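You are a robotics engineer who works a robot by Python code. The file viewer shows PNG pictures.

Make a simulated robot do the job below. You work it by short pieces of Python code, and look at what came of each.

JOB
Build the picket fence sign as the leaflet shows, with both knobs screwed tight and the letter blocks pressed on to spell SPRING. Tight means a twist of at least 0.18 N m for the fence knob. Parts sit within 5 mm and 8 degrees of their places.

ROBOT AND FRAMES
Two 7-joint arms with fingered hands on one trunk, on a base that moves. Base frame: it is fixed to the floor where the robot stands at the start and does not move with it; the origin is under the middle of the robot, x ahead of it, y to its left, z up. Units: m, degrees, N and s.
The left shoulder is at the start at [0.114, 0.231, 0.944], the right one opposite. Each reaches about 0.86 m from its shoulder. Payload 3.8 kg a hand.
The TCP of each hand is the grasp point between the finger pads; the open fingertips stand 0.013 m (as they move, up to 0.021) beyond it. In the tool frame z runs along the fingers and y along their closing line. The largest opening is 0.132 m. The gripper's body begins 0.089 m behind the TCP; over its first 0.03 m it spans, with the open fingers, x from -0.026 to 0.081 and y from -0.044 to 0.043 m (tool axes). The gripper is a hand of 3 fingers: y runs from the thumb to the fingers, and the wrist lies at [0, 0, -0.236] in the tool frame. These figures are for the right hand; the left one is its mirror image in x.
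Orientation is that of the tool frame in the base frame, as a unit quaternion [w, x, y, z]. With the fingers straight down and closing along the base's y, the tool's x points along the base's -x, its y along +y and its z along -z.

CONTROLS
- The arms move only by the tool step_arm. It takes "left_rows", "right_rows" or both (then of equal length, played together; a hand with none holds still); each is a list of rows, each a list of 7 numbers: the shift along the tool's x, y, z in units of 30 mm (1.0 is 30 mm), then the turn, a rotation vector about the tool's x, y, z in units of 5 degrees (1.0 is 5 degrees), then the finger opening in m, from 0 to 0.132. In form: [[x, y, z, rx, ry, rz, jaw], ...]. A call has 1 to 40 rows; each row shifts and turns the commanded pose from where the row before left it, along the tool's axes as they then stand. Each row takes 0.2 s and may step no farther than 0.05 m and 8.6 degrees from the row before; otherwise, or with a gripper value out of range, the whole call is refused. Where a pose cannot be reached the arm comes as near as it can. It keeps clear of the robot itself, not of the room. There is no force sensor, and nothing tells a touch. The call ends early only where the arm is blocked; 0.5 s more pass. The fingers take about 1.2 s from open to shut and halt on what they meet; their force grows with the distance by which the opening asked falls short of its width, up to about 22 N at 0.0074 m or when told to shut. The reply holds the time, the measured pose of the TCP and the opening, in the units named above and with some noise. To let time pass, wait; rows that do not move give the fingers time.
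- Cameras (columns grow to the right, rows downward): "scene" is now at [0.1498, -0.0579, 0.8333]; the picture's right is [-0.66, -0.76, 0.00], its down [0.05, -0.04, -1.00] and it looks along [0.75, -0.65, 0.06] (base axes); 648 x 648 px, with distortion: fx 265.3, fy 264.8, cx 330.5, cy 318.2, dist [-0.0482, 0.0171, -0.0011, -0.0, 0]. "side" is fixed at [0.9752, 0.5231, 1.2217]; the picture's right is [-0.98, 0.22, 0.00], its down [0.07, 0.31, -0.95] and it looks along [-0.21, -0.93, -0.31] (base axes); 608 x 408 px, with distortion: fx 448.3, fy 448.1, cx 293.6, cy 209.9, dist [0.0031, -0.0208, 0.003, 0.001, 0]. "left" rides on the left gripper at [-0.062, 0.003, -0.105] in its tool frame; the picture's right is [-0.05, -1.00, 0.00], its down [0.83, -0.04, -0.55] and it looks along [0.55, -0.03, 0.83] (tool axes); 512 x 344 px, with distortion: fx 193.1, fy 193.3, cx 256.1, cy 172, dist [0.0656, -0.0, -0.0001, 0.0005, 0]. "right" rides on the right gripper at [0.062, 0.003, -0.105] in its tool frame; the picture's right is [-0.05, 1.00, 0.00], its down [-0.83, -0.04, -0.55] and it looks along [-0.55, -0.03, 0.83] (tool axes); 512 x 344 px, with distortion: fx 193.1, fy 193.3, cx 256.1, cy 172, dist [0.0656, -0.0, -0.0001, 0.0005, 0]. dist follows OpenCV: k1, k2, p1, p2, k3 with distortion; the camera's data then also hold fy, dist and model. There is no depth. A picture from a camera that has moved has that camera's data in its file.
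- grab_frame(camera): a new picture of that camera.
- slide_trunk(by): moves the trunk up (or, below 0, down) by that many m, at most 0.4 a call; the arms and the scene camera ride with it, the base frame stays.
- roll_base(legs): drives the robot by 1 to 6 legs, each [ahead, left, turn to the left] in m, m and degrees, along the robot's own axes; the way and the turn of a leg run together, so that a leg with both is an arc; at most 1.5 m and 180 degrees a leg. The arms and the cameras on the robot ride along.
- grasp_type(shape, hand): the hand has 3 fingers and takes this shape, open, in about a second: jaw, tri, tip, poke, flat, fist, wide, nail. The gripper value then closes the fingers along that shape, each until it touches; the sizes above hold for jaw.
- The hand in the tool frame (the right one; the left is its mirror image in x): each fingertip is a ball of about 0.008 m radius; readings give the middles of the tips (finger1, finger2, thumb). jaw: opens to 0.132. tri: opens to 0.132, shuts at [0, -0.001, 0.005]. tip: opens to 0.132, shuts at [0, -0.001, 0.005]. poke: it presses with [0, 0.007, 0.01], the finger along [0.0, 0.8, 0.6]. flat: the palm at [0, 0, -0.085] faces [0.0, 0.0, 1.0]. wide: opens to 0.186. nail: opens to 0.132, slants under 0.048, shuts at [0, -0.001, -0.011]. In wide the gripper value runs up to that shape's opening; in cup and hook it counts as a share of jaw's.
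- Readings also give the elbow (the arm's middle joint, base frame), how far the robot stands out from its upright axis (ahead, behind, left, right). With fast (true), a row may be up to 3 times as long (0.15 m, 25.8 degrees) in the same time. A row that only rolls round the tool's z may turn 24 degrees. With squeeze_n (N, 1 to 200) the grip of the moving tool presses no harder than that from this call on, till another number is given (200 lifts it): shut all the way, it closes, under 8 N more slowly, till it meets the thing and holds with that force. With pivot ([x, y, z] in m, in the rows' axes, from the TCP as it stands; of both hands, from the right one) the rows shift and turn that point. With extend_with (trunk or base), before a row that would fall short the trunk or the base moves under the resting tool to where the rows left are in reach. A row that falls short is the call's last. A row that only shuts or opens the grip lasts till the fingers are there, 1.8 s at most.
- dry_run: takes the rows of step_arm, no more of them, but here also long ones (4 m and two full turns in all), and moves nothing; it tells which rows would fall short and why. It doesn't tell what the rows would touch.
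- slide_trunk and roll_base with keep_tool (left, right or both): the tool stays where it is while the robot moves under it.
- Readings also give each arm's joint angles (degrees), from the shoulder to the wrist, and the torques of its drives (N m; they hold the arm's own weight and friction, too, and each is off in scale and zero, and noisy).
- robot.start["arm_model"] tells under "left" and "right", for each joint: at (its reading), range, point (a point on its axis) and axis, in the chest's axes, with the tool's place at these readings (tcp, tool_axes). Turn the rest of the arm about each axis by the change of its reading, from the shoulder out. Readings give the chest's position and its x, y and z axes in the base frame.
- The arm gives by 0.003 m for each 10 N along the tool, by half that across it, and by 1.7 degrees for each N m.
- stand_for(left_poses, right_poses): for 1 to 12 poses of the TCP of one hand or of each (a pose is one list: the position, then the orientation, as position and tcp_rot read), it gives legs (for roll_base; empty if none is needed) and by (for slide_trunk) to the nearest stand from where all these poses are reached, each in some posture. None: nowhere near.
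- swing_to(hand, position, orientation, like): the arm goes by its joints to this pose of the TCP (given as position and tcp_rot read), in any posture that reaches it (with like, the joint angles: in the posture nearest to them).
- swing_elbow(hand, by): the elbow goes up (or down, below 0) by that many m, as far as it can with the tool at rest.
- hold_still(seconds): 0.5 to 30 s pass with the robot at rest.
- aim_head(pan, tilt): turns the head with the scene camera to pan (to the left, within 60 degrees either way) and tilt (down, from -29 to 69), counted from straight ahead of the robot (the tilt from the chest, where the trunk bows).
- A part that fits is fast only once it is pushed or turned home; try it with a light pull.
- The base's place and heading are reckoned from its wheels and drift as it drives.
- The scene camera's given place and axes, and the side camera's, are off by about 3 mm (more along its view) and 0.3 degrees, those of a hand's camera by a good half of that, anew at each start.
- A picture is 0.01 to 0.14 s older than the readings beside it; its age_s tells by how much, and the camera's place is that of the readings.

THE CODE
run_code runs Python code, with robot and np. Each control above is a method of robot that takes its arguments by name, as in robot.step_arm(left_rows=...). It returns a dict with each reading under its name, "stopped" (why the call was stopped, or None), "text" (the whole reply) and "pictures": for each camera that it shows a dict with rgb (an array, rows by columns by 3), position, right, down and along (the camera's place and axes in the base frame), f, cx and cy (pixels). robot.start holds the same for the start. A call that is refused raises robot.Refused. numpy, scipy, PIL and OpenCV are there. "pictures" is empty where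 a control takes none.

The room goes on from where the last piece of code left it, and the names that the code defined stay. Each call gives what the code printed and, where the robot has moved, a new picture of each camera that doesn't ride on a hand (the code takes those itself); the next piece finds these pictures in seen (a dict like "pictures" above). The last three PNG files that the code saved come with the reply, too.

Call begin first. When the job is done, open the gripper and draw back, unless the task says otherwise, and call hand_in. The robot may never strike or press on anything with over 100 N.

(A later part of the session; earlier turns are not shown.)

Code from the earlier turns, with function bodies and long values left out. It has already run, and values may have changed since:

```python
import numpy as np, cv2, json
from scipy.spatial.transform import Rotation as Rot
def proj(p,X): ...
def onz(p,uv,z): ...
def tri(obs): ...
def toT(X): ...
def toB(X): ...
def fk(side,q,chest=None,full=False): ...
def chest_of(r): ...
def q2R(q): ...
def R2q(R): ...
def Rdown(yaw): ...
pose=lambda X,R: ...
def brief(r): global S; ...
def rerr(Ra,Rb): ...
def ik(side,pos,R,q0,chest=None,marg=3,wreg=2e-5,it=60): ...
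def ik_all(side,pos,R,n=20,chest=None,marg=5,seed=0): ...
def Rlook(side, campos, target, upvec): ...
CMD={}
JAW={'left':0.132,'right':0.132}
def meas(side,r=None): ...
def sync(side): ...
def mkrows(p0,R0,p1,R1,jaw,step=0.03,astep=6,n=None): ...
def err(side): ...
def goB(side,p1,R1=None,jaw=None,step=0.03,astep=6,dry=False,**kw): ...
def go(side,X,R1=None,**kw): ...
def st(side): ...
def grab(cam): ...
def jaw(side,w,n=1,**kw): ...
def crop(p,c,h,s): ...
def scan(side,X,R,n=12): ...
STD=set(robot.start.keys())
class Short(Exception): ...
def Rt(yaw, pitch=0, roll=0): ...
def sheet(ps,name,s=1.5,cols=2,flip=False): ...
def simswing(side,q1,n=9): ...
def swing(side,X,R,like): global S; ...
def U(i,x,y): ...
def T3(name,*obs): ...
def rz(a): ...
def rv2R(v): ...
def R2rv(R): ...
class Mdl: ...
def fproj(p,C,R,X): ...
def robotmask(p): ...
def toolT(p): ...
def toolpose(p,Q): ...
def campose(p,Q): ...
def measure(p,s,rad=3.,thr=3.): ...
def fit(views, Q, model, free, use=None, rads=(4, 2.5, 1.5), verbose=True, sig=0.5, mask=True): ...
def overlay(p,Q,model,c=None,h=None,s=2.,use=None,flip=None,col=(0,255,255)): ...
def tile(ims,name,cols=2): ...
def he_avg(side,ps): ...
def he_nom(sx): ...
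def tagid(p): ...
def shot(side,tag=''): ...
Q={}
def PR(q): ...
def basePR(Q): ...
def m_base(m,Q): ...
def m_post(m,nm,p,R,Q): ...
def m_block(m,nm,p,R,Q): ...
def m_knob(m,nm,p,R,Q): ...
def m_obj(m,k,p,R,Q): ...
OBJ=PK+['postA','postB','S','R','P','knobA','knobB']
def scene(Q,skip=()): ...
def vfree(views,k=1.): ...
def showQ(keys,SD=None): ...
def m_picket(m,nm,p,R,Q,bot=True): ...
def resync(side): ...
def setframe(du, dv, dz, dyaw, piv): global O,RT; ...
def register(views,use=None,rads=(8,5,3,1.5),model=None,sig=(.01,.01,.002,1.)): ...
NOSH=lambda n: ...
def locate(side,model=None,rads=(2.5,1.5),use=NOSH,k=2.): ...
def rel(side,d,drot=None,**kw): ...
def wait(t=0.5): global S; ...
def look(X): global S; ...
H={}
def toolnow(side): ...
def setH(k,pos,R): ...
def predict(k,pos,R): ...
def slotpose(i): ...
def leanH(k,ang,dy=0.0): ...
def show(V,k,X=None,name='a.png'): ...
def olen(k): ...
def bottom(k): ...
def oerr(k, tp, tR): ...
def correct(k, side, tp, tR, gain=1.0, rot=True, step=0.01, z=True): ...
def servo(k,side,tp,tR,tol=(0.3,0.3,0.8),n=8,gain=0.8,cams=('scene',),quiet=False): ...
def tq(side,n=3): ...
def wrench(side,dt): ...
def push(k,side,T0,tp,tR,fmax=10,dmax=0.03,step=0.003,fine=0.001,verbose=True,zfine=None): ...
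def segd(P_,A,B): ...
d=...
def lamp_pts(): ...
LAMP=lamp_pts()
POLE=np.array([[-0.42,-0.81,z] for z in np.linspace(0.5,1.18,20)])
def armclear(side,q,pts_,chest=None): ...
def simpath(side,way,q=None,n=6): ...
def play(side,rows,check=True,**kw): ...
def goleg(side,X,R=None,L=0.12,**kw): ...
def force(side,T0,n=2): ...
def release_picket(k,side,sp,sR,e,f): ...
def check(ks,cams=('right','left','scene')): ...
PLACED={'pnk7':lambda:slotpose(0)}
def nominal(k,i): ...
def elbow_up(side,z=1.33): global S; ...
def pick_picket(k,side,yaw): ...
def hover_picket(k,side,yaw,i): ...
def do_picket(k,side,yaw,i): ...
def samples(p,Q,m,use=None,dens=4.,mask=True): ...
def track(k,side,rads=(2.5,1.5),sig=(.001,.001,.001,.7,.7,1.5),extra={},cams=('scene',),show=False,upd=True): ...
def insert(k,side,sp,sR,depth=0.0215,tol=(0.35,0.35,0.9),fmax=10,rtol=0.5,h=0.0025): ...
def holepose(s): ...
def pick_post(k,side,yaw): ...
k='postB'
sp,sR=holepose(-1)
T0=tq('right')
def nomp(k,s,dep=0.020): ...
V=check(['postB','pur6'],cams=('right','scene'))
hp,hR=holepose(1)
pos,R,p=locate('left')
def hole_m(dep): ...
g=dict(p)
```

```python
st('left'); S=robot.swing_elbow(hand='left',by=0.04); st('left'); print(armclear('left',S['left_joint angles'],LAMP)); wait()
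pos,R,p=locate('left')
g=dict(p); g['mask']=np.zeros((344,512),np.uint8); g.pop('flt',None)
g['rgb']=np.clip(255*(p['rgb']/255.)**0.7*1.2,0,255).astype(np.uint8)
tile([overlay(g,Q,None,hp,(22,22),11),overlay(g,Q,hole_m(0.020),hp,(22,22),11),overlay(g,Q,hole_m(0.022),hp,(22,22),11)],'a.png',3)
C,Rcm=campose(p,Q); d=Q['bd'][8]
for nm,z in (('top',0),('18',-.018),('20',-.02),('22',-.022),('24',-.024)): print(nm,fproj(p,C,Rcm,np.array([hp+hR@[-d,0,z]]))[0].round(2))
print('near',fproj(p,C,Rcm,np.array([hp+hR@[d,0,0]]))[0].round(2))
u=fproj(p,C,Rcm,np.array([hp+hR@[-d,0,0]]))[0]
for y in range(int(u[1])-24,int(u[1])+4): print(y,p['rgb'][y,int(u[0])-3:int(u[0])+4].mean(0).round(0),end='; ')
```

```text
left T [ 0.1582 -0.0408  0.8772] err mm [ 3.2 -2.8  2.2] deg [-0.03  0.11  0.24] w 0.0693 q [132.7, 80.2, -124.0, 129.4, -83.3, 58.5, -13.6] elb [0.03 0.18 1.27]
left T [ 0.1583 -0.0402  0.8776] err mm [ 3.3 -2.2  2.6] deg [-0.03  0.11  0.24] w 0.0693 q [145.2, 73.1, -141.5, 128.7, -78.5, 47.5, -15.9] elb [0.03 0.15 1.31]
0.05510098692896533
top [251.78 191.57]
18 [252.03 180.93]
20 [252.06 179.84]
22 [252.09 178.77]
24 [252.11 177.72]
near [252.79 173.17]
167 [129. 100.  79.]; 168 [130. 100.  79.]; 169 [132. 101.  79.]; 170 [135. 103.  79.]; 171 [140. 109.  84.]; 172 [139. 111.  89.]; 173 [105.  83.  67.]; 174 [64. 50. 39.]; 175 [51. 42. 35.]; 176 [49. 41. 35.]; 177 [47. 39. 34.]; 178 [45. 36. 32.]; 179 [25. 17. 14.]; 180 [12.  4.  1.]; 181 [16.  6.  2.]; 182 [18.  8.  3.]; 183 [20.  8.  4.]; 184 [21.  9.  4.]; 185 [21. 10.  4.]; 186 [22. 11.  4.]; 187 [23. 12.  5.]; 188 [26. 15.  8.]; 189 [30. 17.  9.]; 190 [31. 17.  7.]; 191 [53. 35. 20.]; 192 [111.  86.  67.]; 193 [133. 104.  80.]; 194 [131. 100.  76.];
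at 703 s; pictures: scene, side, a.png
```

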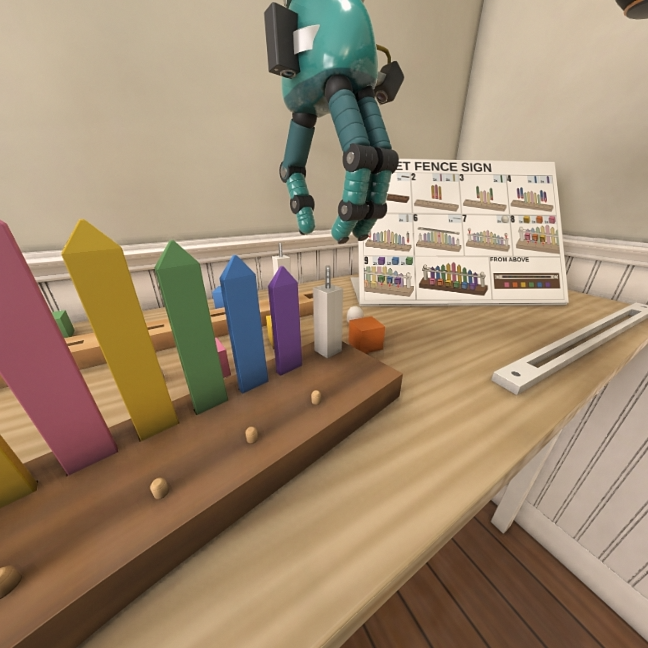

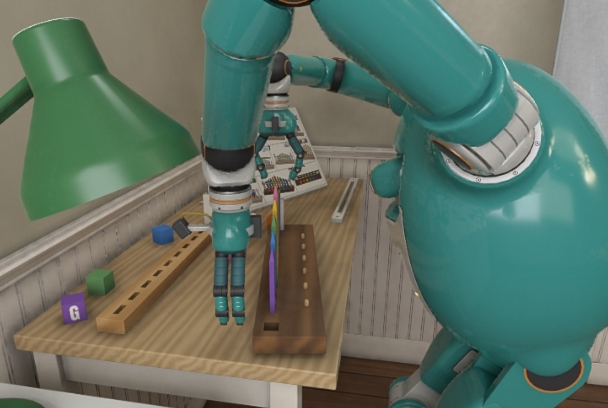

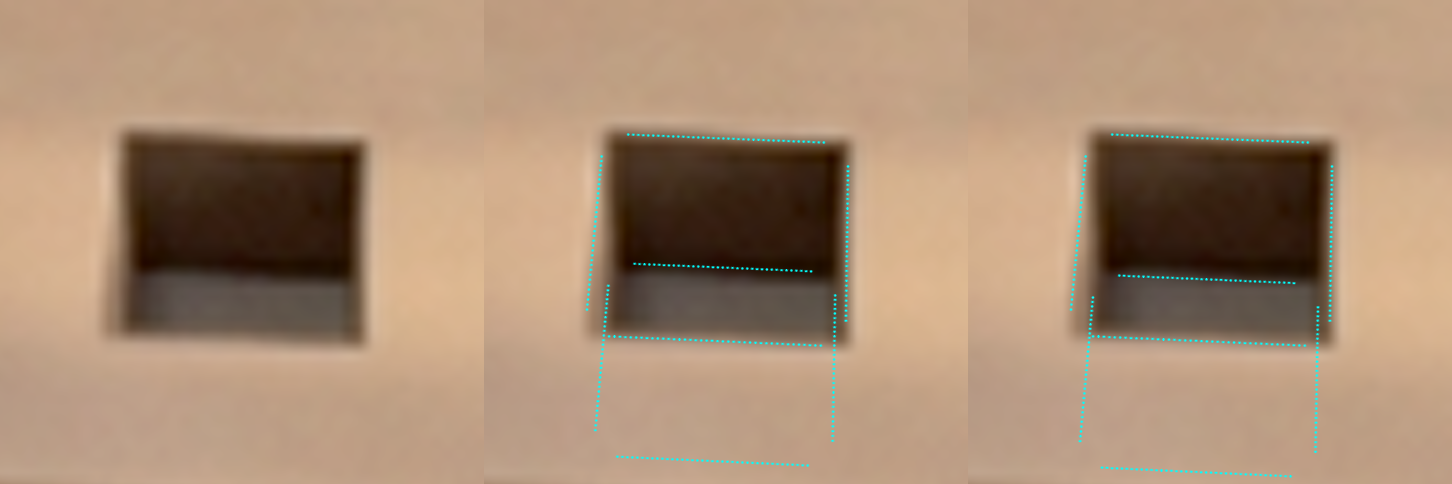

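```python
go('left',[0.158,-0.04,0.95],step=0.02); go('left',[0.158,-0.06,1.05],step=0.02); elbow_up('left'); st('left')
k='postB'; sp,sR=holepose(-1); nomp(k,-1)
S=robot.grasp_type(shape='wide',hand='right'); JAW['right']=0.186
go('right',sp+sR@[0,-0.006,0.11],Rt(100.9)); wait()
def height(k,side,n=1):
    V=[shot(side),shot('scene')]
    fit(V,Q,scene,vfree(V,2),use=lambda n:n[:len(k)]!=k and NOSH(n),rads=(3,1.5),verbose=False)
    fit(V,Q,scene,{k:[.001,.001,.002,1,1,1]},use=lambda n:n==k,rads=(2.5,1.5),verbose=False); return V,oerr(k,*PLACED[k]())
V,e=height(k,'right'); print(e)
go('right',sp+sR@[0,-0.006,0.0975-0.085+0.008],step=0.012); wait(); V,e=height(k,'right'); print(e); st('right')
tile([overlay(V[1],Q,None,sp+[0,0,0.07],(110,90),4.5)],'a.png',1)
```

```text
left T [ 0.1595 -0.0598  1.0508] err mm [1.5 0.2 0.8] deg [-0.   -0.    0.12] w 0.0694 q [151.4, 84.0, -112.4, 122.8, -59.6, 81.6, -20.5] elb [-0.02  0.18  1.32]
(array([  0.033 ,   0.4893, -19.8325]), array([-0.0664,  0.0393,  0.2308]))
(array([  0.0514,   0.4593, -20.1062]), array([-0.0935, -0.0522,  0.0141]))
right T [ 0.1868 -0.4744  0.8542] err mm [ 0.  -1.4  0.7] deg [0.   0.   0.06] w 0.186 q [88.0, 70.1, -69.7, 124.0, -94.5, 83.9, 64.0] elb [ 0.08 -0.75  1.12]
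at 710 s; pictures: scene, side, a.png
```

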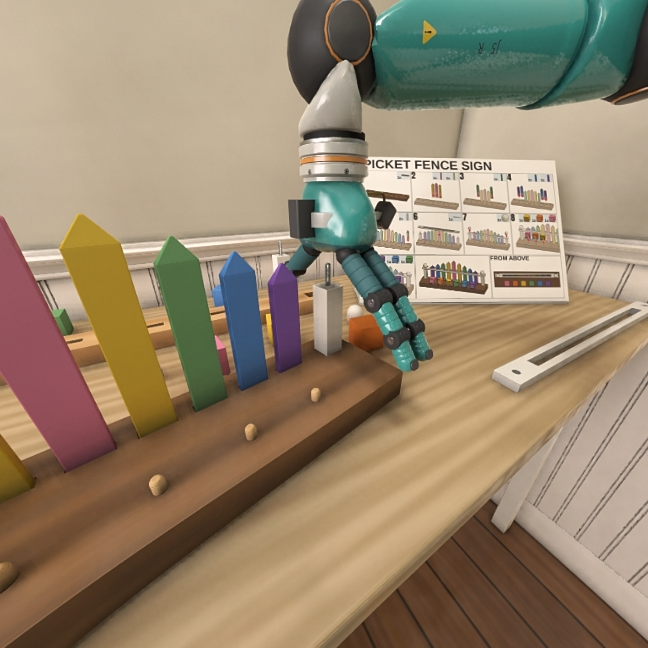

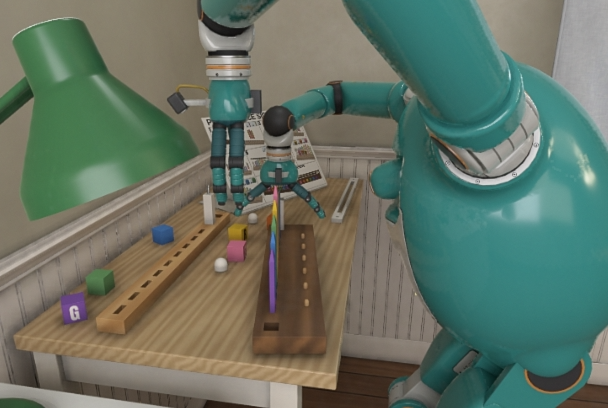

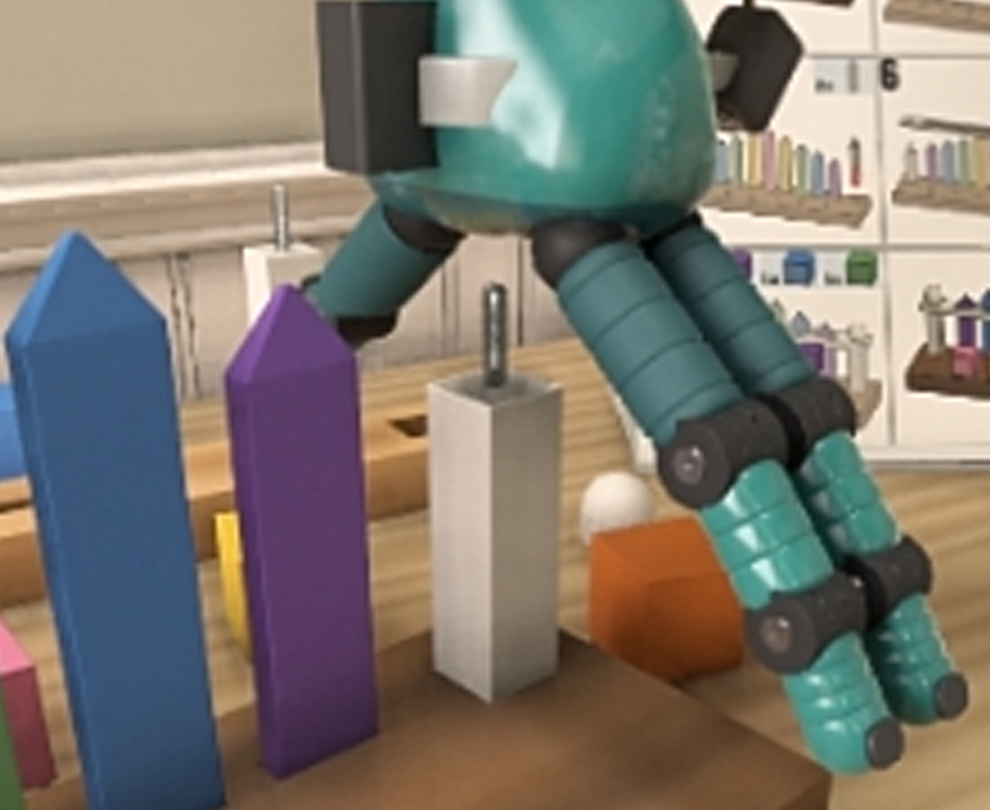

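```python
T0=tq('right')
for i in range(18):
    rel('right',[0,0,-0.002],step=0.001); f=force('right',T0); z=toT(meas('right')[0])[2]
    s='%d z %.4f F %s'%(i,z,f[0].round(1))
    if -f[0][2]>2: V,e=height(k,'right'); s+=' post %s %s'%(e[0].round(2),e[1].round(1))
    print(s)
    if -f[0][2]>38 or np.hypot(*f[0][:2])>7 or z<0.836: break
tile([overlay(shot('scene'),Q,None,sp+[0,0,0.07],(110,90),4)],'a.png',1)
```

```text
0 z 0.8514 F [-0.1  0.2  0. ]
1 z 0.8505 F [-0.5 -0.7  0.1]
2 z 0.8482 F [-0.4  0.3 -0.1]
3 z 0.8456 F [-0.4  0.1 -0.1]
4 z 0.8433 F [-0.5  0.  -0.1]
5 z 0.8415 F [-0.8 -0.  -0.1]
6 z 0.8403 F [-1.  -0.6 -0.6]
7 z 0.8381 F [-1.2 -0.9 -3.7] post [  0.04   0.49 -20.3 ] [-0.1 -0.   0.1]
8 z 0.8378 F [-1.3 -0.6 -6.3] post [  0.04   0.47 -20.27] [-0.1  0.   0.1]
9 z 0.8386 F [ -1.5  -1.  -12.6] post [  0.     0.54 -20.45] [-0.1  0.   0.1]
10 z 0.8384 F [ -1.3  -0.6 -15.3] post [  0.02   0.48 -20.3 ] [-0.3  0.   0.1]
11 z 0.8381 F [ -1.1  -1.1 -20.7] post [  0.06   0.4  -20.33] [-0.3  0.1  0.1]
12 z 0.8376 F [ -1.5  -0.5 -26.5] post [  0.1    0.38 -20.31] [-0.5  0.  -0. ]
Traceback (most recent call last):
  File "code27", line 9, in rel
    return goB(side,p+RT@np.array(d,float),R,**kw)
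  File "code8", line 36, in goB
    return play(side,rows,**kw)
  File "code38", line 4, in play
    r=_play(side,rows,check,**kw)
  File "code16", line 19, in play
    if r['stopped'] or np.linalg.norm(e[0])>12 or np.linalg.norm(e[1])>4: raise Short('off: %s %s %s'%(r['stopped'],e[0],e[1]))
                                                                          ^^^^^^^^^^^^^^^^^^^^^^^^^^^^^^^^^^^^^^^^^^^^^^^^^^^^^
Short: off: None [ 1.9215  1.8911 11.942 ] [ 0.5446 -0.6819  0.222 ]
at 728 s; pictures: scene, side
```

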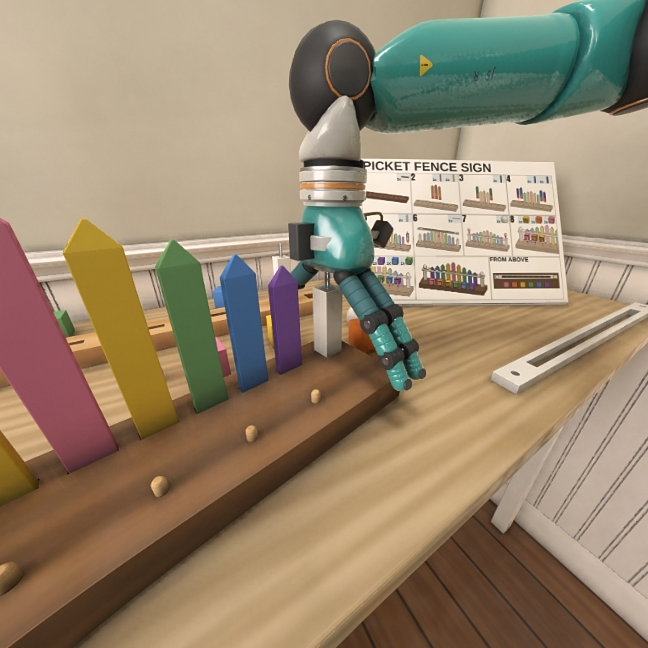

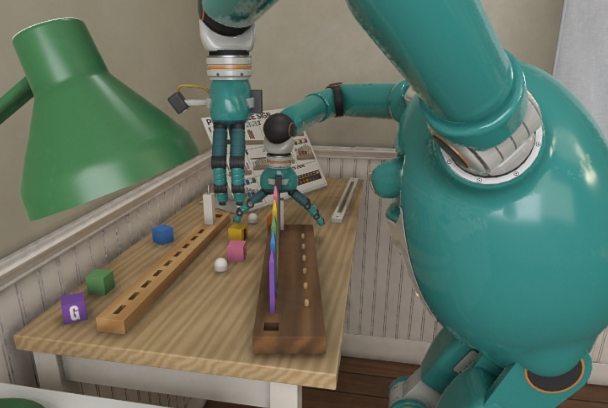

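```python
LIM=[12]
def _play(side,rows,check=True,**kw):
    global S
    for i in range(0,len(rows),40):
        ch=rows[i:i+40]
        if check and any(abs(v)>1e-9 for w in ch for v in w[:6]):
            d=robot.dry_run(**{side+'_rows':ch})
            if 'every row is in reach' not in d['text']: raise Short(d['text'][:400])
        r=robot.step_arm(**{side+'_rows':ch},**kw); S=r
        p,R=CMD[side]
        for w in ch:
            p=p+R@np.array(w[:3])*0.03; R=R@Rot.from_rotvec(np.radians(np.array(w[3:6])*5)).as_matrix()
        CMD[side]=(p,R); JAW[side]=ch[-1][6]
        ex={k:v for k,v in r.items() if k not in STD and 'allow a turn' not in k}
        if ex or r['stopped']: print('!!',r['stopped'],ex)
        e=err(side)
        if r['stopped'] or np.linalg.norm(e[0])>LIM[0] or np.linalg.norm(e[1])>4: raise Short('off: %s %s %s'%(r['stopped'],e[0],e[1]))
    return True
LIM[0]=22
for i in range(3):
    f=force('right',T0); V,e=height(k,'right'); print(f[0].round(1),f[1].round(2),e[0].round(2),e[1].round(1),toT(meas('right')[0]))
    if -f[0][2]>40: break
    if i<2: rel('right',[0,0,-0.002],step=0.001)
rel('right',[0,0,0.03],step=0.005); LIM[0]=12; st('right')
go('right',sp+sR@[0,-0.006,0.13],step=0.02); wait(); V,e=height(k,'right'); print(e)
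```

```text
[ -1.4  -0.7 -32.5] [ 0.12 -0.6  -0.02] [  0.09   0.48 -20.17] [-0.3  0.1  0.2] [ 0.1888 -0.4711  0.8374]
[ -1.2  -0.9 -35. ] [ 0.29 -0.36  0.03] [  0.07   0.46 -20.25] [-0.3  0.1  0.1] [ 0.1885 -0.4708  0.8374]
[ -1.6  -0.5 -43.8] [ 0.25 -0.75 -0.01] [  0.14   0.51 -20.31] [-0.3  0.1  0. ] [ 0.1881 -0.4706  0.8377]
right T [ 0.1874 -0.4716  0.8514] err mm [ 0.6  1.4 -0.1] deg [0.   0.   0.06] w 0.186 q [87.9, 69.7, -70.3, 123.9, -95.0, 83.5, 64.3] elb [ 0.08 -0.75  1.13]
(array([  0.1973,   0.5073, -19.9296]), array([-0.1666, -0.0769,  0.1906]))
at 735 s; pictures: scene, side
```

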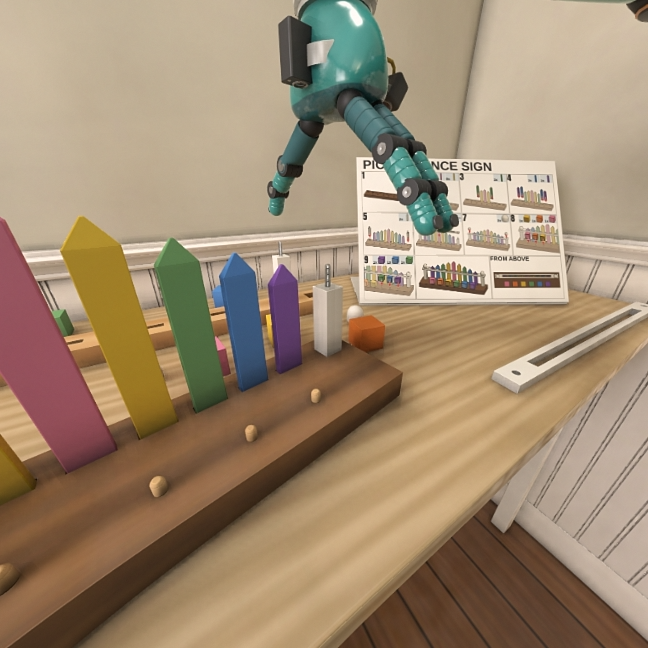

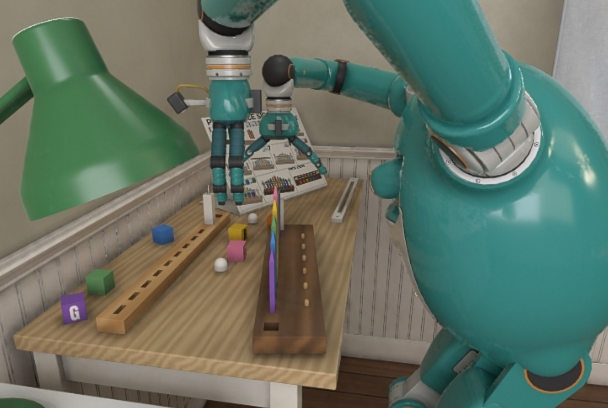

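```python
nomp('postB',-1)
S=robot.grasp_type(shape='jaw',hand='right'); JAW['right']=0.132
for X in ([0.105,-0.048,0.88],[0.105,-0.048,0.98]):
    print(X); scan('right',X,Rt(-79),25)
for o in simpath('right',[([0.372,-0.487,0.98],Rt(180)),([0.372,-0.487,0.876],Rt(270)),([0.26,-0.3,1.0],Rt(275)),([0.2,-0.1,0.98],Rt(281)),([0.105,-0.048,0.98],Rt(281)),([0.105,-0.048,0.88],Rt(281))]): print(round(o[0],3),o[1].round(0),round(o[2],4))
print('park'); scan('left',[-0.15,0.17,0.60],Rt(0),25)
```

```text
[0.105, -0.048, 0.88]
  21 [130.  -2. -93.  71. -70.  72. -95.] [ 0.11 -0.33  1.2 ]
  19 [112.  -4. -72.  71.  85. -91.  88.] [ 0.12 -0.35  1.11]
  19 [111.  -4. -71.  71. -97.  92. -92.] [ 0.12 -0.35  1.11]
  13 [ 102.   -8.  -60.   71.   69. -102.   85.] [ 0.11 -0.34  1.06]
   6 [  96.  -12.  -52.   71.   59. -109.   82.] [ 0.09 -0.34  1.03]
[0.105, -0.048, 0.98]
  26 [141.   3. -89.  70. -59.  77. -99.] [ 0.09 -0.34  1.27]
  20 [125.  -0. -68.  70.  97. -95.  87.] [ 0.12 -0.35  1.19]
  19 [124.  -1. -66.  70. -85.  96. -93.] [ 0.12 -0.34  1.18]
  16 [ 154.    1. -106.   70.  143.  -67.   71.] [ 0.05 -0.33  1.31]
  12 [118.  -4. -59.  70. -94. 103. -93.] [ 0.12 -0.34  1.15]
  11 [117.  -4. -58.  69. -95. 104. -93.] [ 0.12 -0.34  1.15]
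   9 [ 115.   -6.  -55.   69.   81. -106.   87.] [ 0.12 -0.34  1.14]
0.329 [104.  56. -65.  75. -88.  99. -47.] 0.0
0.328 [  95.   54.  -68.   76.  -93.   89. -136.] 0.0
0.328 [ 111.   40.  -64.   91.  -84.  101. -108.] 0.0
0.33 [ 120.    8.  -67.   66.  -87.   97. -106.] 0.0
0.33 [124.  -1. -66.  70. -86.  96. -93.] 0.0
0.33 [114.  -3. -75.  71. -92.  88. -92.] 0.0
park
  25 [ -37.   49.    5.  119. -137.   57.  -82.] [-0.39  0.19  1.01]
  22 [ -31.   24.   21.  119. -142.   76. -105.] [-0.42  0.08  0.93]
  14 [-13.  91. -47. 120.  21. -29. 158.] [-0.2   0.28  1.11]
  10 [ 60.  -2. 136. 120. 154.  91. 144.] [ 0.01 -0.08  0.86]
   9 [ -18.   -0.   41.  120. -155.   92. -130.] [-0.37 -0.03  0.85]
   8 [162. 130. 136. 113.  21. -27. 152.] [-0.21  0.26  1.11]
   7 [   7.  -16.   72.  121.    8. -101.   20.] [-0.25 -0.11  0.81]
   6 [ 64.   1. 141. 120. -28. -89. -41.] [ 0.03 -0.06  0.87]
   6 [ 64.   2. 141. 120. -28. -89. -41.] [ 0.04 -0.06  0.87]
   5 [ -13.   -5.   48.  120. -159.   95. -138.] [-0.34 -0.06  0.84]
   5 [165. 129. 133. 113.  19. -26. 155.] [-0.2   0.26  1.12]
   5 [  64.   89. -141.  120.  159.   29.   35.] [-0.07  0.26  1.11]
   5 [ -13.   91.  -47.  120. -159.   29.  -22.] [-0.2   0.28  1.11]
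   5 [  38.   95. -109.  121.   -5.  -27. -167.] [-0.12  0.27  1.12]
   5 [ -3.  94. -60. 121.  15. -28. 167.] [-0.18  0.28  1.11]
   5 [ 65.   3. 142. 120. 151.  88. 138.] [ 0.04 -0.06  0.87]
at 736 s; pictures: scene, side
```

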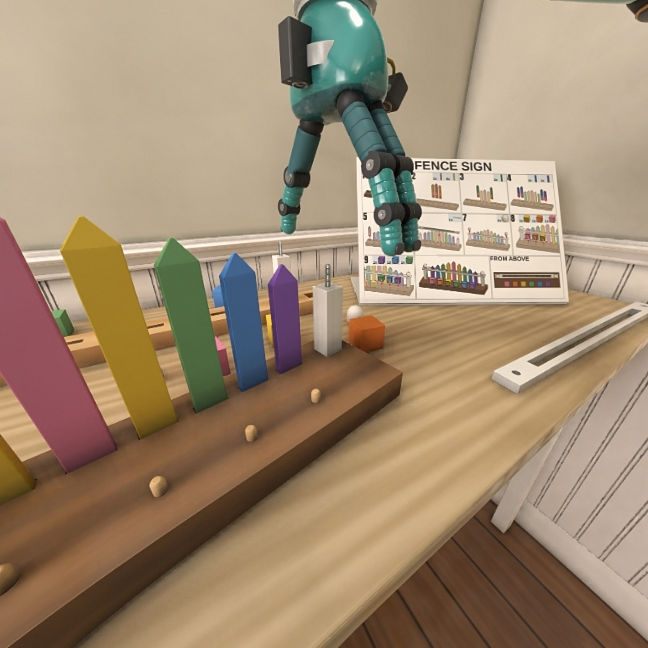

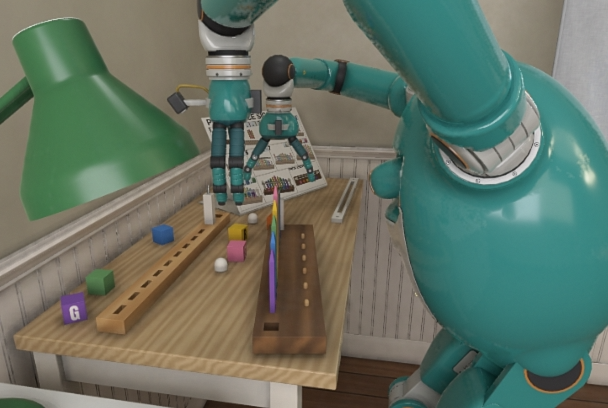

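```python
def fencepts():
    L=[]
    for i in range(-5,6):
        sp,_=slotpose(i if abs(i)<5 else np.sign(i)*5.32); L.append(sp+[0,0,0.166-0.015*abs(i) if abs(i)<5 else 0.115])
    return np.array(L)
def armclear2(side):
    p,R,pts,ax=fk(side,S[side+'_joint angles'],chest_of(S),True); J=toT(np.array([pts[1],pts[3],pts[4],pts[5]])); best=9; F=fencepts()
    for i,r in enumerate((.065,.055,.05)):
        A,B=J[i],J[i+1]; t=np.clip((F-A)@(B-A)/((B-A)@(B-A)),0,1); best=min(best,(np.linalg.norm(F-A-t[:,None]*(B-A),axis=1)-r).min())
    return best
def play(side,rows,check=True,**kw):
    r=_play(side,rows,check,**kw)
    c=min(armclear(side,S[side+'_joint angles'],LAMP if side=='left' else POLE),armclear2(side))
    if c<0.045: print('  clearance %.3f'%c)
    if c<0.025: raise Short('near obstacle')
    return r
way=[([0.08,-0.02,1.12],Rt(50)),([0.0,0.10,1.13],Rt(90)),([-0.10,0.24,1.10],Rt(90))]
for o in simpath('left',way): print(round(o[0],3),o[1].round(0),round(o[2],4))
for X,R in way: goleg('left',X,R,jaw=0.04); st('left')
```

```text
0.113 [ 167.   98. -112.  129.  -51.   97.   20.] 0.0
0.073 [122. 127. -60. 130. -48. 114.  40.] 0.0
0.076 [107. 146. -69. 116. -62. 114.  -1.] 0.0385
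left T [ 0.0819 -0.0186  1.1217] err mm [1.9 1.4 1.7] deg [-0.05 -0.32  0.16] w 0.0395 q [154.0, 98.5, -96.8, 129.1, -51.3, 99.5, 21.4] elb [-0.08  0.23  1.29]
left T [0.0021 0.1    1.1322] err mm [ 2.1 -0.   2.2] deg [-0.   -0.    0.39] w 0.0395 q [126.7, 126.0, -63.7, 129.9, -48.8, 115.4, 41.1] elb [-0.21  0.25  1.22]
Traceback (most recent call last):
  File "code38", line 12, in goleg
    for t in np.arange(1,n+1)/n: goB(side,p0+(p1-p0)*t,Rot.from_rotvec(rv*t).as_matrix()@R0,**kw)
                                 ~~~^^^^^^^^^^^^^^^^^^^^^^^^^^^^^^^^^^^^^^^^^^^^^^^^^^^^^^^^^^^^^
  File "code8", line 36, in goB
    return play(side,rows,**kw)
  File "code63", line 13, in play
    r=_play(side,rows,check,**kw)
  File "code61", line 9, in _play
    if 'every row is in reach' not in d['text']: raise Short(d['text'][:400])
                                                 ^^^^^^^^^^^^^^^^^^^^^^^^^^^^
Short: left hand would fall short: row 1, 2, 3 (row 1: joint 2, 6 at its end (1 is at the shoulder); short by 0.011 m and 0.0 degrees; another posture of the arm reaches the last pose; with extend_with the robot looks for a place from which the rows are in reach)
left fingertips at the last pose, as now bent (base frame): [[0.78, 0.3, 1.097], [0.772, 0.277, 1.097], [0.828, 0.267, 1.098]]
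at 741 s; pictures: scene, side
```

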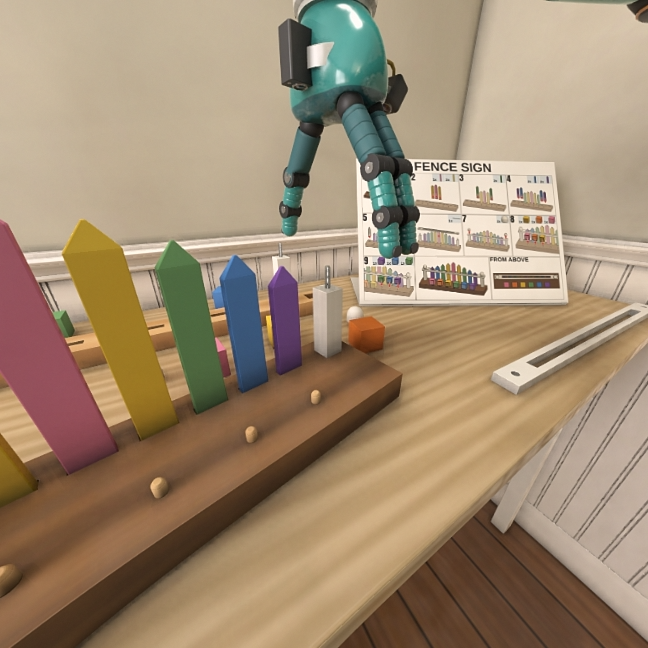

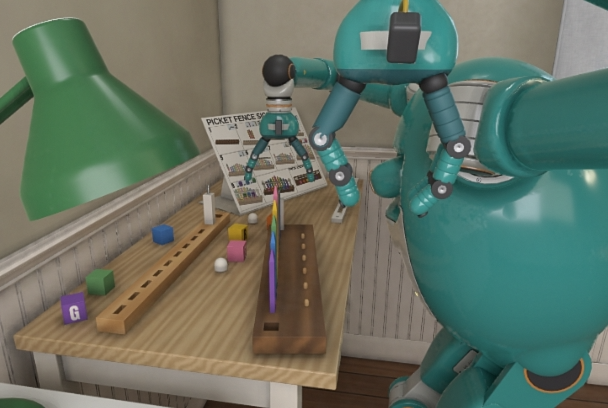

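```python
st('left')
goleg('right',[0.28,-0.50,1.0],Rt(100),jaw=0.05); goleg('right',[0.32,-0.49,0.99],Rt(185),astep=8); goleg('right',[0.34,-0.487,0.98],Rt(270),astep=8); st('right')
k='postA'; G,p=pick_post(k,'right',270); st('right')
jaw('right',0.0); print(S['right_gripper_width'],S['right_fingertips'])
rel('right',[0,0,0.03],step=0.006); p=toolnow('right')[0]; go('right',[p[0],p[1],0.98],step=0.02)
sp,sR=holepose(1)
goleg('right',[0.30,-0.33,1.0]); goleg('right',[0.21,-0.10,1.0],Rt(281)); st('right')
goleg('right',[sp[0],sp[1],1.0],Rt(270+Q['base'][3])); look(sp+[0,0,0.03]); elbow_up('right',1.24)
predict(k,*toolnow('right')); correct(k,'right',sp+[0,0,0.02],sR,step=0.015); wait(); st('right')
V,SD=track(k,'right',rads=(7,4,2,1.5),sig=(.002,.002,.002,2,2,2),show=True); e=oerr(k,sp,sR); print(' hover',e[0].round(1),e[1].round(2),'H',(H[k][0]*1000).round(1))
tile([overlay(V[0],Q,scene,(256,160),(70,110),3.5),overlay(V[1],Q,scene,sp+[0,0,0.05],(50,65),6)],'a.png')
```

```text
left T [-0.0494  0.1693  1.1177] err mm [ 0.6 -0.7  2.7] deg [-0.16 -0.03  0.14] w 0.0395 q [118.0, 143.9, -63.6, 127.5, -54.6, 115.4, 17.5] elb [-0.31  0.22  1.21]
right T [ 0.3395 -0.4859  0.9807] err mm [-0.5  1.1  0.7] deg [0.06 0.1  0.14] w 0.0503 q [100.5, 58.9, -60.6, 84.5, -87.7, 101.0, -130.8] elb [ 0.13 -0.69  1.16]
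 grasp err [-0.2  0.5  0.9]
right T [ 0.3726 -0.4854  0.8764] err mm [0.4 1.9 0.4] deg [-0.1   0.06  0.05] w 0.0503 q [93.2, 52.8, -64.6, 75.9, -94.6, 91.1, -136.8] elb [ 0.14 -0.67  1.11]
0.018 [[0.0123, 0.0177, 0.0049], [-0.0118, 0.0176, 0.0052], [0.0005, -0.0167, 0.0043]]
right T [ 0.21   -0.0999  1.0012] err mm [-0.   0.1  1.2] deg [ 0.01  0.26 -0.13] w 0.0176 q [121.9, 6.9, -66.1, 61.0, -86.0, 98.9, -109.2] elb [ 0.14 -0.39  1.19]
right T [ 0.1029 -0.0477  0.9231] err mm [-1.3  1.   1.7] deg [ 0.02  0.21 -0.2 ] w 0.0176 q [128.3, -0.2, -83.9, 72.1, -75.5, 79.6, -92.6] elb [ 0.11 -0.34  1.2 ]
fit n [145, 120] mad [0.2, 0.21]
 hover [ 0.3  0.7 21.4] [ 0.7  -0.82 -4.23] H [ -1.2   0.9 -26.9]
at 767 s; pictures: scene, side, a.png
```

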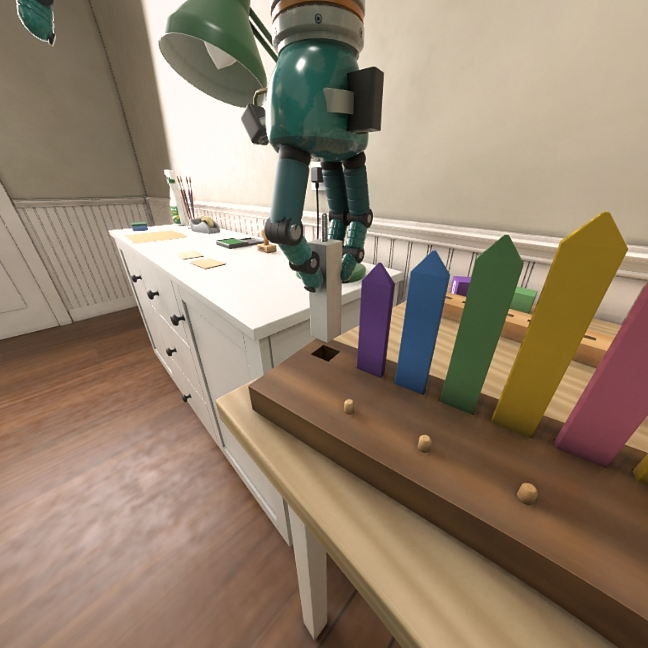

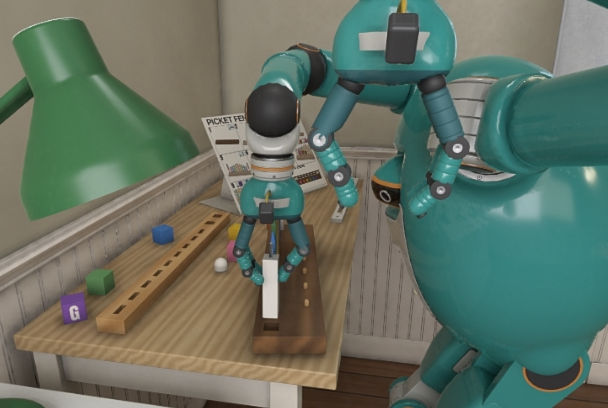

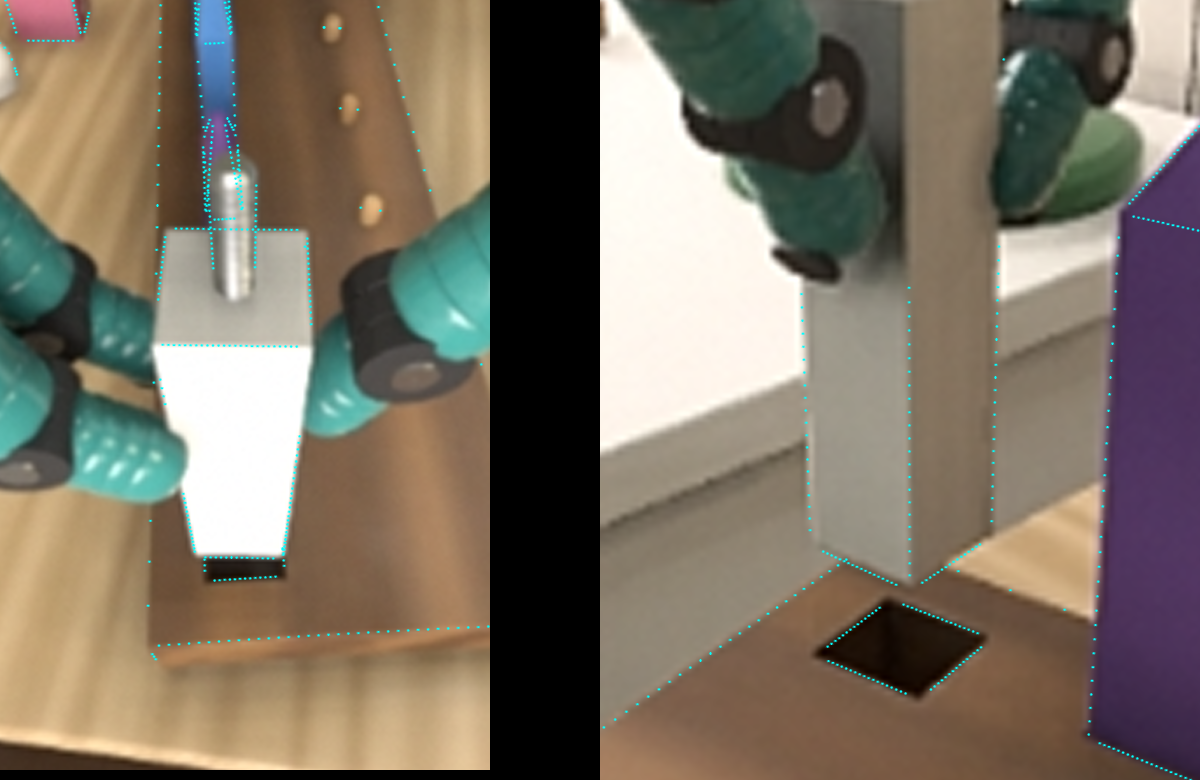

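```python
print(Q['base']); Q['base']=np.array([0.1453,-0.2574,0.833,10.915,0,0])
SLOT={'pnk7':0,'yel1':1,'yel4':-1,'grn2':2,'grn9':-2,'blu3':3,'blu8':-3,'pur5':4,'pur6':-4}
def renom():
    for kk,i in SLOT.items(): nominal(kk,i)
    nomp('postB',-1)
renom(); sp,sR=holepose(1)
V,SD=track(k,'right')
correct(k,'right',sp+[0,0,0.012],sR); wait(); V,SD=track(k,'right'); print(oerr(k,sp,sR))
V,e,f,T0=insert(k,'right',sp,sR,depth=0.020,tol=(0.35,0.35,1.0),rtol=0.6,fmax=9)
tile([overlay(V[0],Q,scene,(256,160),(70,110),3),overlay(V[1],Q,scene,sp+[0,0,0.05],(50,65),5)],'a.png')
```

```text
[ 0.1454 -0.2581  0.833  10.8911  0.      0.    ]
(array([-0.7604, -0.8914, 11.9097]), array([-0.0398,  0.0434,  0.3959]))
 aligned False [0.45 0.26 2.56] [-0.18 -0.02  0.51]
 home [ -0.2    0.48 -20.13] [ 0.31  0.91 -0.25] F [-0.4  0.6 -9.2]
at 793 s; pictures: scene, side, a.png
```

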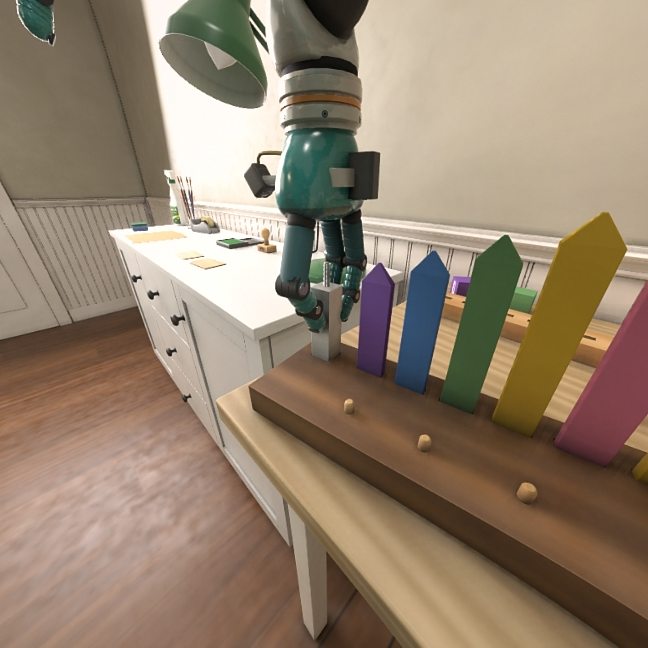

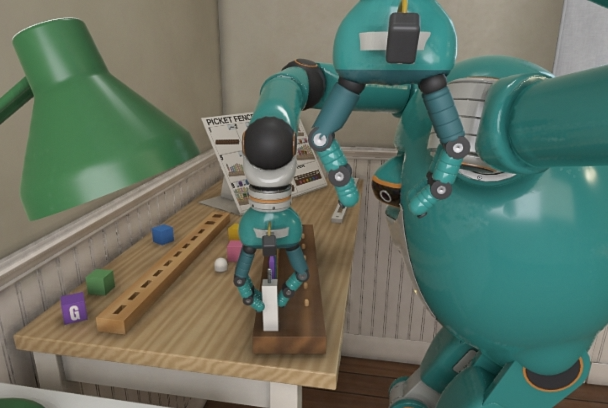

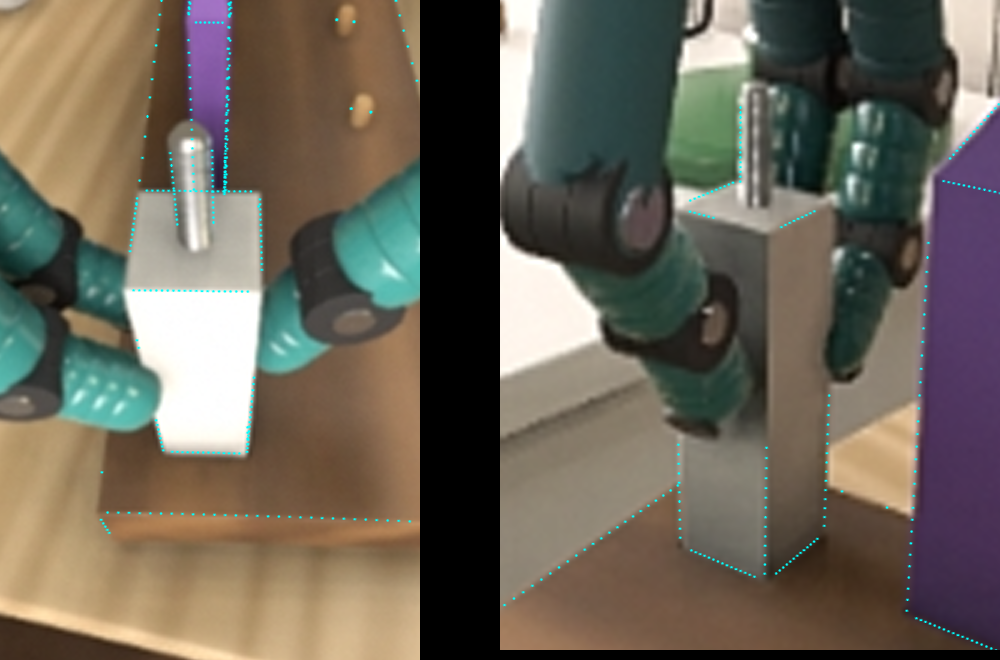

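```python
rel('right',[-0.0008,0,0.0025]); jaw('right',0.05); p=toolnow('right')[0]; go('right',[p[0],p[1],1.0],step=0.015); nomp('postA',1); wait()
V=check(['postA','pur5'],cams=('right','scene')); Q['base']=np.array([0.1453,-0.2574,0.833,10.915,0,0]); renom(); nomp('postA',1)
goleg('right',[0.2,-0.12,1.04]); goleg('right',[0.26,-0.35,1.04],Rt(200)); goleg('right',[0.16,-0.58,1.02],Rt(110),jaw=0.132); st('right')
RV=[]
for X,R in [([0.09,-0.68,0.93],Rt(90,10)),([0.09,-0.86,0.93],Rt(90,10)),([0.09,-0.86,0.93],Rt(180,10)),([0.09,-0.88,0.93],Rt(270,5)),([0.09,-0.97,0.93],Rt(270,10))]:
    try:
        goleg('right',X,R,astep=8); wait(); st('right'); RV.append(shot('right'))
    except Short as e: print(X,e)
look([0.05,-0.8,0.8]); RV.append(shot('scene'))
tile([overlay(p,Q,scene,s=1) for p in RV[:-1]],'a.png',3)
```

```text
base shift mm [-0.05  0.08] deg -0.04
  postA [  0.1   0.4 -20.2] [ 0.36 -0.22 -0.21]
  pur5 [ -0.4  -0.1 -21.4] [-0.06  0.29 -0.17]
right T [ 0.1582 -0.5823  1.0224] err mm [-1.8 -2.3  2.4] deg [ 0.26  0.01 -0.19] w 0.132 q [135.3, 98.2, -100.1, 125.9, -67.4, 87.2, 33.2] elb [-0.04 -0.8   1.26]
right T [ 0.0892 -0.6802  0.9309] err mm [-0.8 -0.2  0.9] deg [0.13 0.09 0.04] w 0.132 q [123.1, 115.4, -105.9, 140.0, -88.4, 85.6, 48.6] elb [-0.13 -0.84  1.22]
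right T [ 0.0879 -0.86    0.9315] err mm [-2.1 -0.   1.5] deg [0.11 0.26 0.12] w 0.132 q [124.7, 130.0, -112.3, 115.2, -92.4, 84.8, 9.9] elb [-0.21 -0.84  1.2 ]
right T [ 0.0902 -0.8599  0.9326] err mm [0.2 0.1 2.6] deg [0.21 0.1  0.29] w 0.132 q [127.8, 138.6, -112.5, 112.8, -84.9, 77.9, -90.5] elb [-0.25 -0.83  1.17]
[0.09, -0.88, 0.93] right hand would fall short: row 11, 12 (row 11: joint 7 at its end (1 is at the shoulder); short by 0.001 m and 6.0 degrees; another posture of the arm reaches the last pose; with extend_with the robot looks for a place from which the rows are in reach)
right fingertips at the last pose, as now bent (base frame): [[0.616, -0.844, 0.928], [0.607, -0.866, 0.925], [0.474, -0.797, 0.928]]
[0.09, -0.97, 0.93] right hand would fall short: row 9, 10, 11, 12 (row 9: joint 7 at its end (1 is at the shoulder); short by 0.006 m and 5.0 degrees; another posture of the arm reaches the last pose; with extend_with the robot looks for a place from which the rows are in reach)
right fingertips at the last pose, as now bent (base frame): [[0.581, -0.927, 0.929], [0.572, -0.949, 0.924], [0.439, -0.88, 0.928]]
at 819 s; pictures: scene, side, a.png
```

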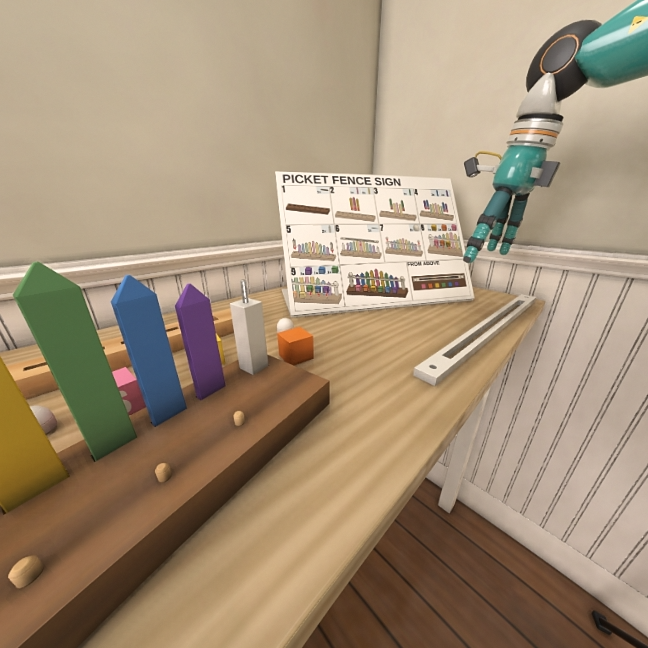

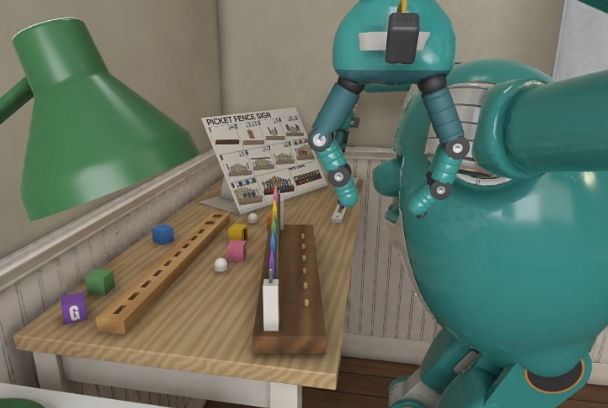

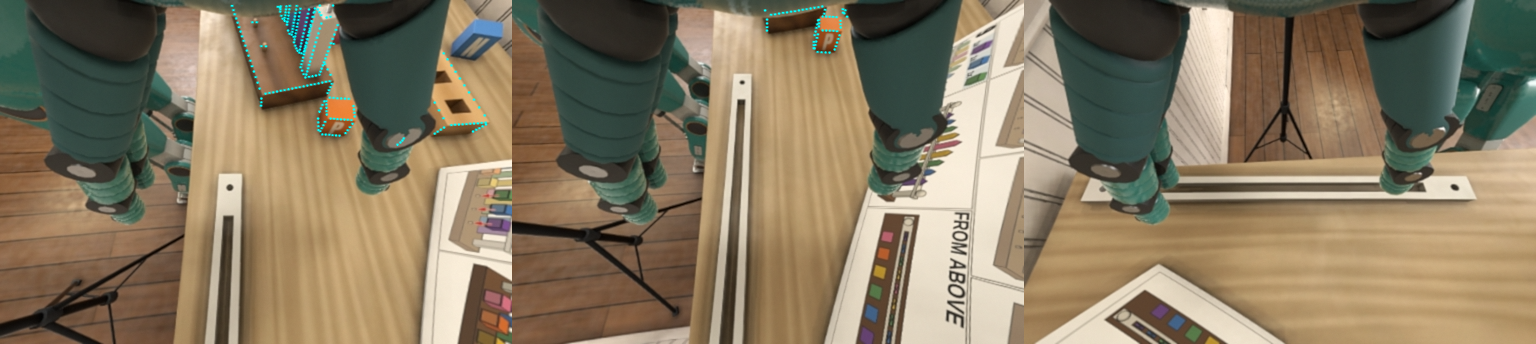

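```python
F=lambda p,x,y:(p,(511-x,343-y))
hl=T3('holeL',F(RV[0],230,187),F(RV[1],230,82),F(RV[2],431,187))
hr=toT(onz(RV[2],F(RV[2],79,188)[1],hl[2])); print(hr,np.linalg.norm(hr-hl))
def m_rail(m,nm,p,R,Q):
    d=Q['ld']  # half width, half length, thickness, slot half width, slot half length, hole distance, hole radius ; p = centre of the top face
    V=np.array([[x,y,z] for z in (-d[2],0) for x,y in ((-d[0],-d[1]),(d[0],-d[1]),(d[0],d[1]),(-d[0],d[1]))])@R.T+p
    for i in range(4):
        for A,B in ((V[4+i],V[4+(i+1)%4]),(V[i],V[(i+1)%4])):
            n=4 if np.linalg.norm(A-B)>0.1 else 1
            for j in range(n): m.seg(nm,A+(B-A)*j/n,A+(B-A)*(j+1)/n)
        m.seg(nm,V[i],V[i+4])
    m.sol.append((nm,V))
    for s in (-1,1):
        for j in range(4): m.seg(nm,p+R@[s*d[3],d[4]*(j/2-1),0],p+R@[s*d[3],d[4]*((j+1)/2-1),0])
        m.seg(nm,p+R@[-d[3],s*d[4],0],p+R@[d[3],s*d[4],0]); m.circ(nm+'_o',p+R@[0,s*d[5],0],R,d[6],0,8)
c=(hl+hr)/2; Q['rail']=np.r_[c[:2],0.812,0,0,np.degrees(np.arctan2(-(hl-hr)[0],(hl-hr)[1]))]; Q['ld']=np.array([0.014,0.229,0.011,0.0055,0.18,0.213,0.004])
OBJ.append('rail')
fit(RV,Q,scene,vfree(RV),use=lambda n:n[:4]!='rail' and NOSH(n),rads=(3,1.5))
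SD=fit(RV,Q,scene,{'rail':[.003,.003,.002,0,0,1],'ld':[.002,.004,.002,.002,.005,.0005,.001],**vfree(RV[2:3])},use=lambda n:n[:4]=='rail',rads=(5,3,2,1.5)); showQ(['rail','ld'],SD)
tile([overlay(RV[0],Q,scene,Q['rail'][:3]+[0,0.19,0],(40,50),6),overlay(RV[2],Q,scene,Q['rail'][:3]+[0,0.19,0],(50,50),6),overlay(RV[3],Q,scene,Q['rail'][:3]+[0,0.15,0],(50,50),6)],'a.png',3)
```

```text
holeL [ 0.061  -0.6421  0.8152] [(0.4, 0.0), (-0.2, 0.3), (0.5, -0.2)]
[ 0.0431 -1.0652  0.8153] 0.423500344323815
fit n [252, 61, 676] mad [0.18, 0.27, 0.2]
fit n [252, 400, 427, 199] mad [0.12, 0.1, 0.05, 0.2]
rail [ 0.0508 -0.8527  0.8116  0.      0.     -2.4044] [0.     0.0003 0.0001 0.     0.     0.0132]
ld [0.0152 0.2328 0.0001 0.0062 0.1786 0.2138 0.0041] [0.     0.0003 0.0001 0.     0.0004 0.0003 0.0001]
at 819 s; pictures: a.png
```

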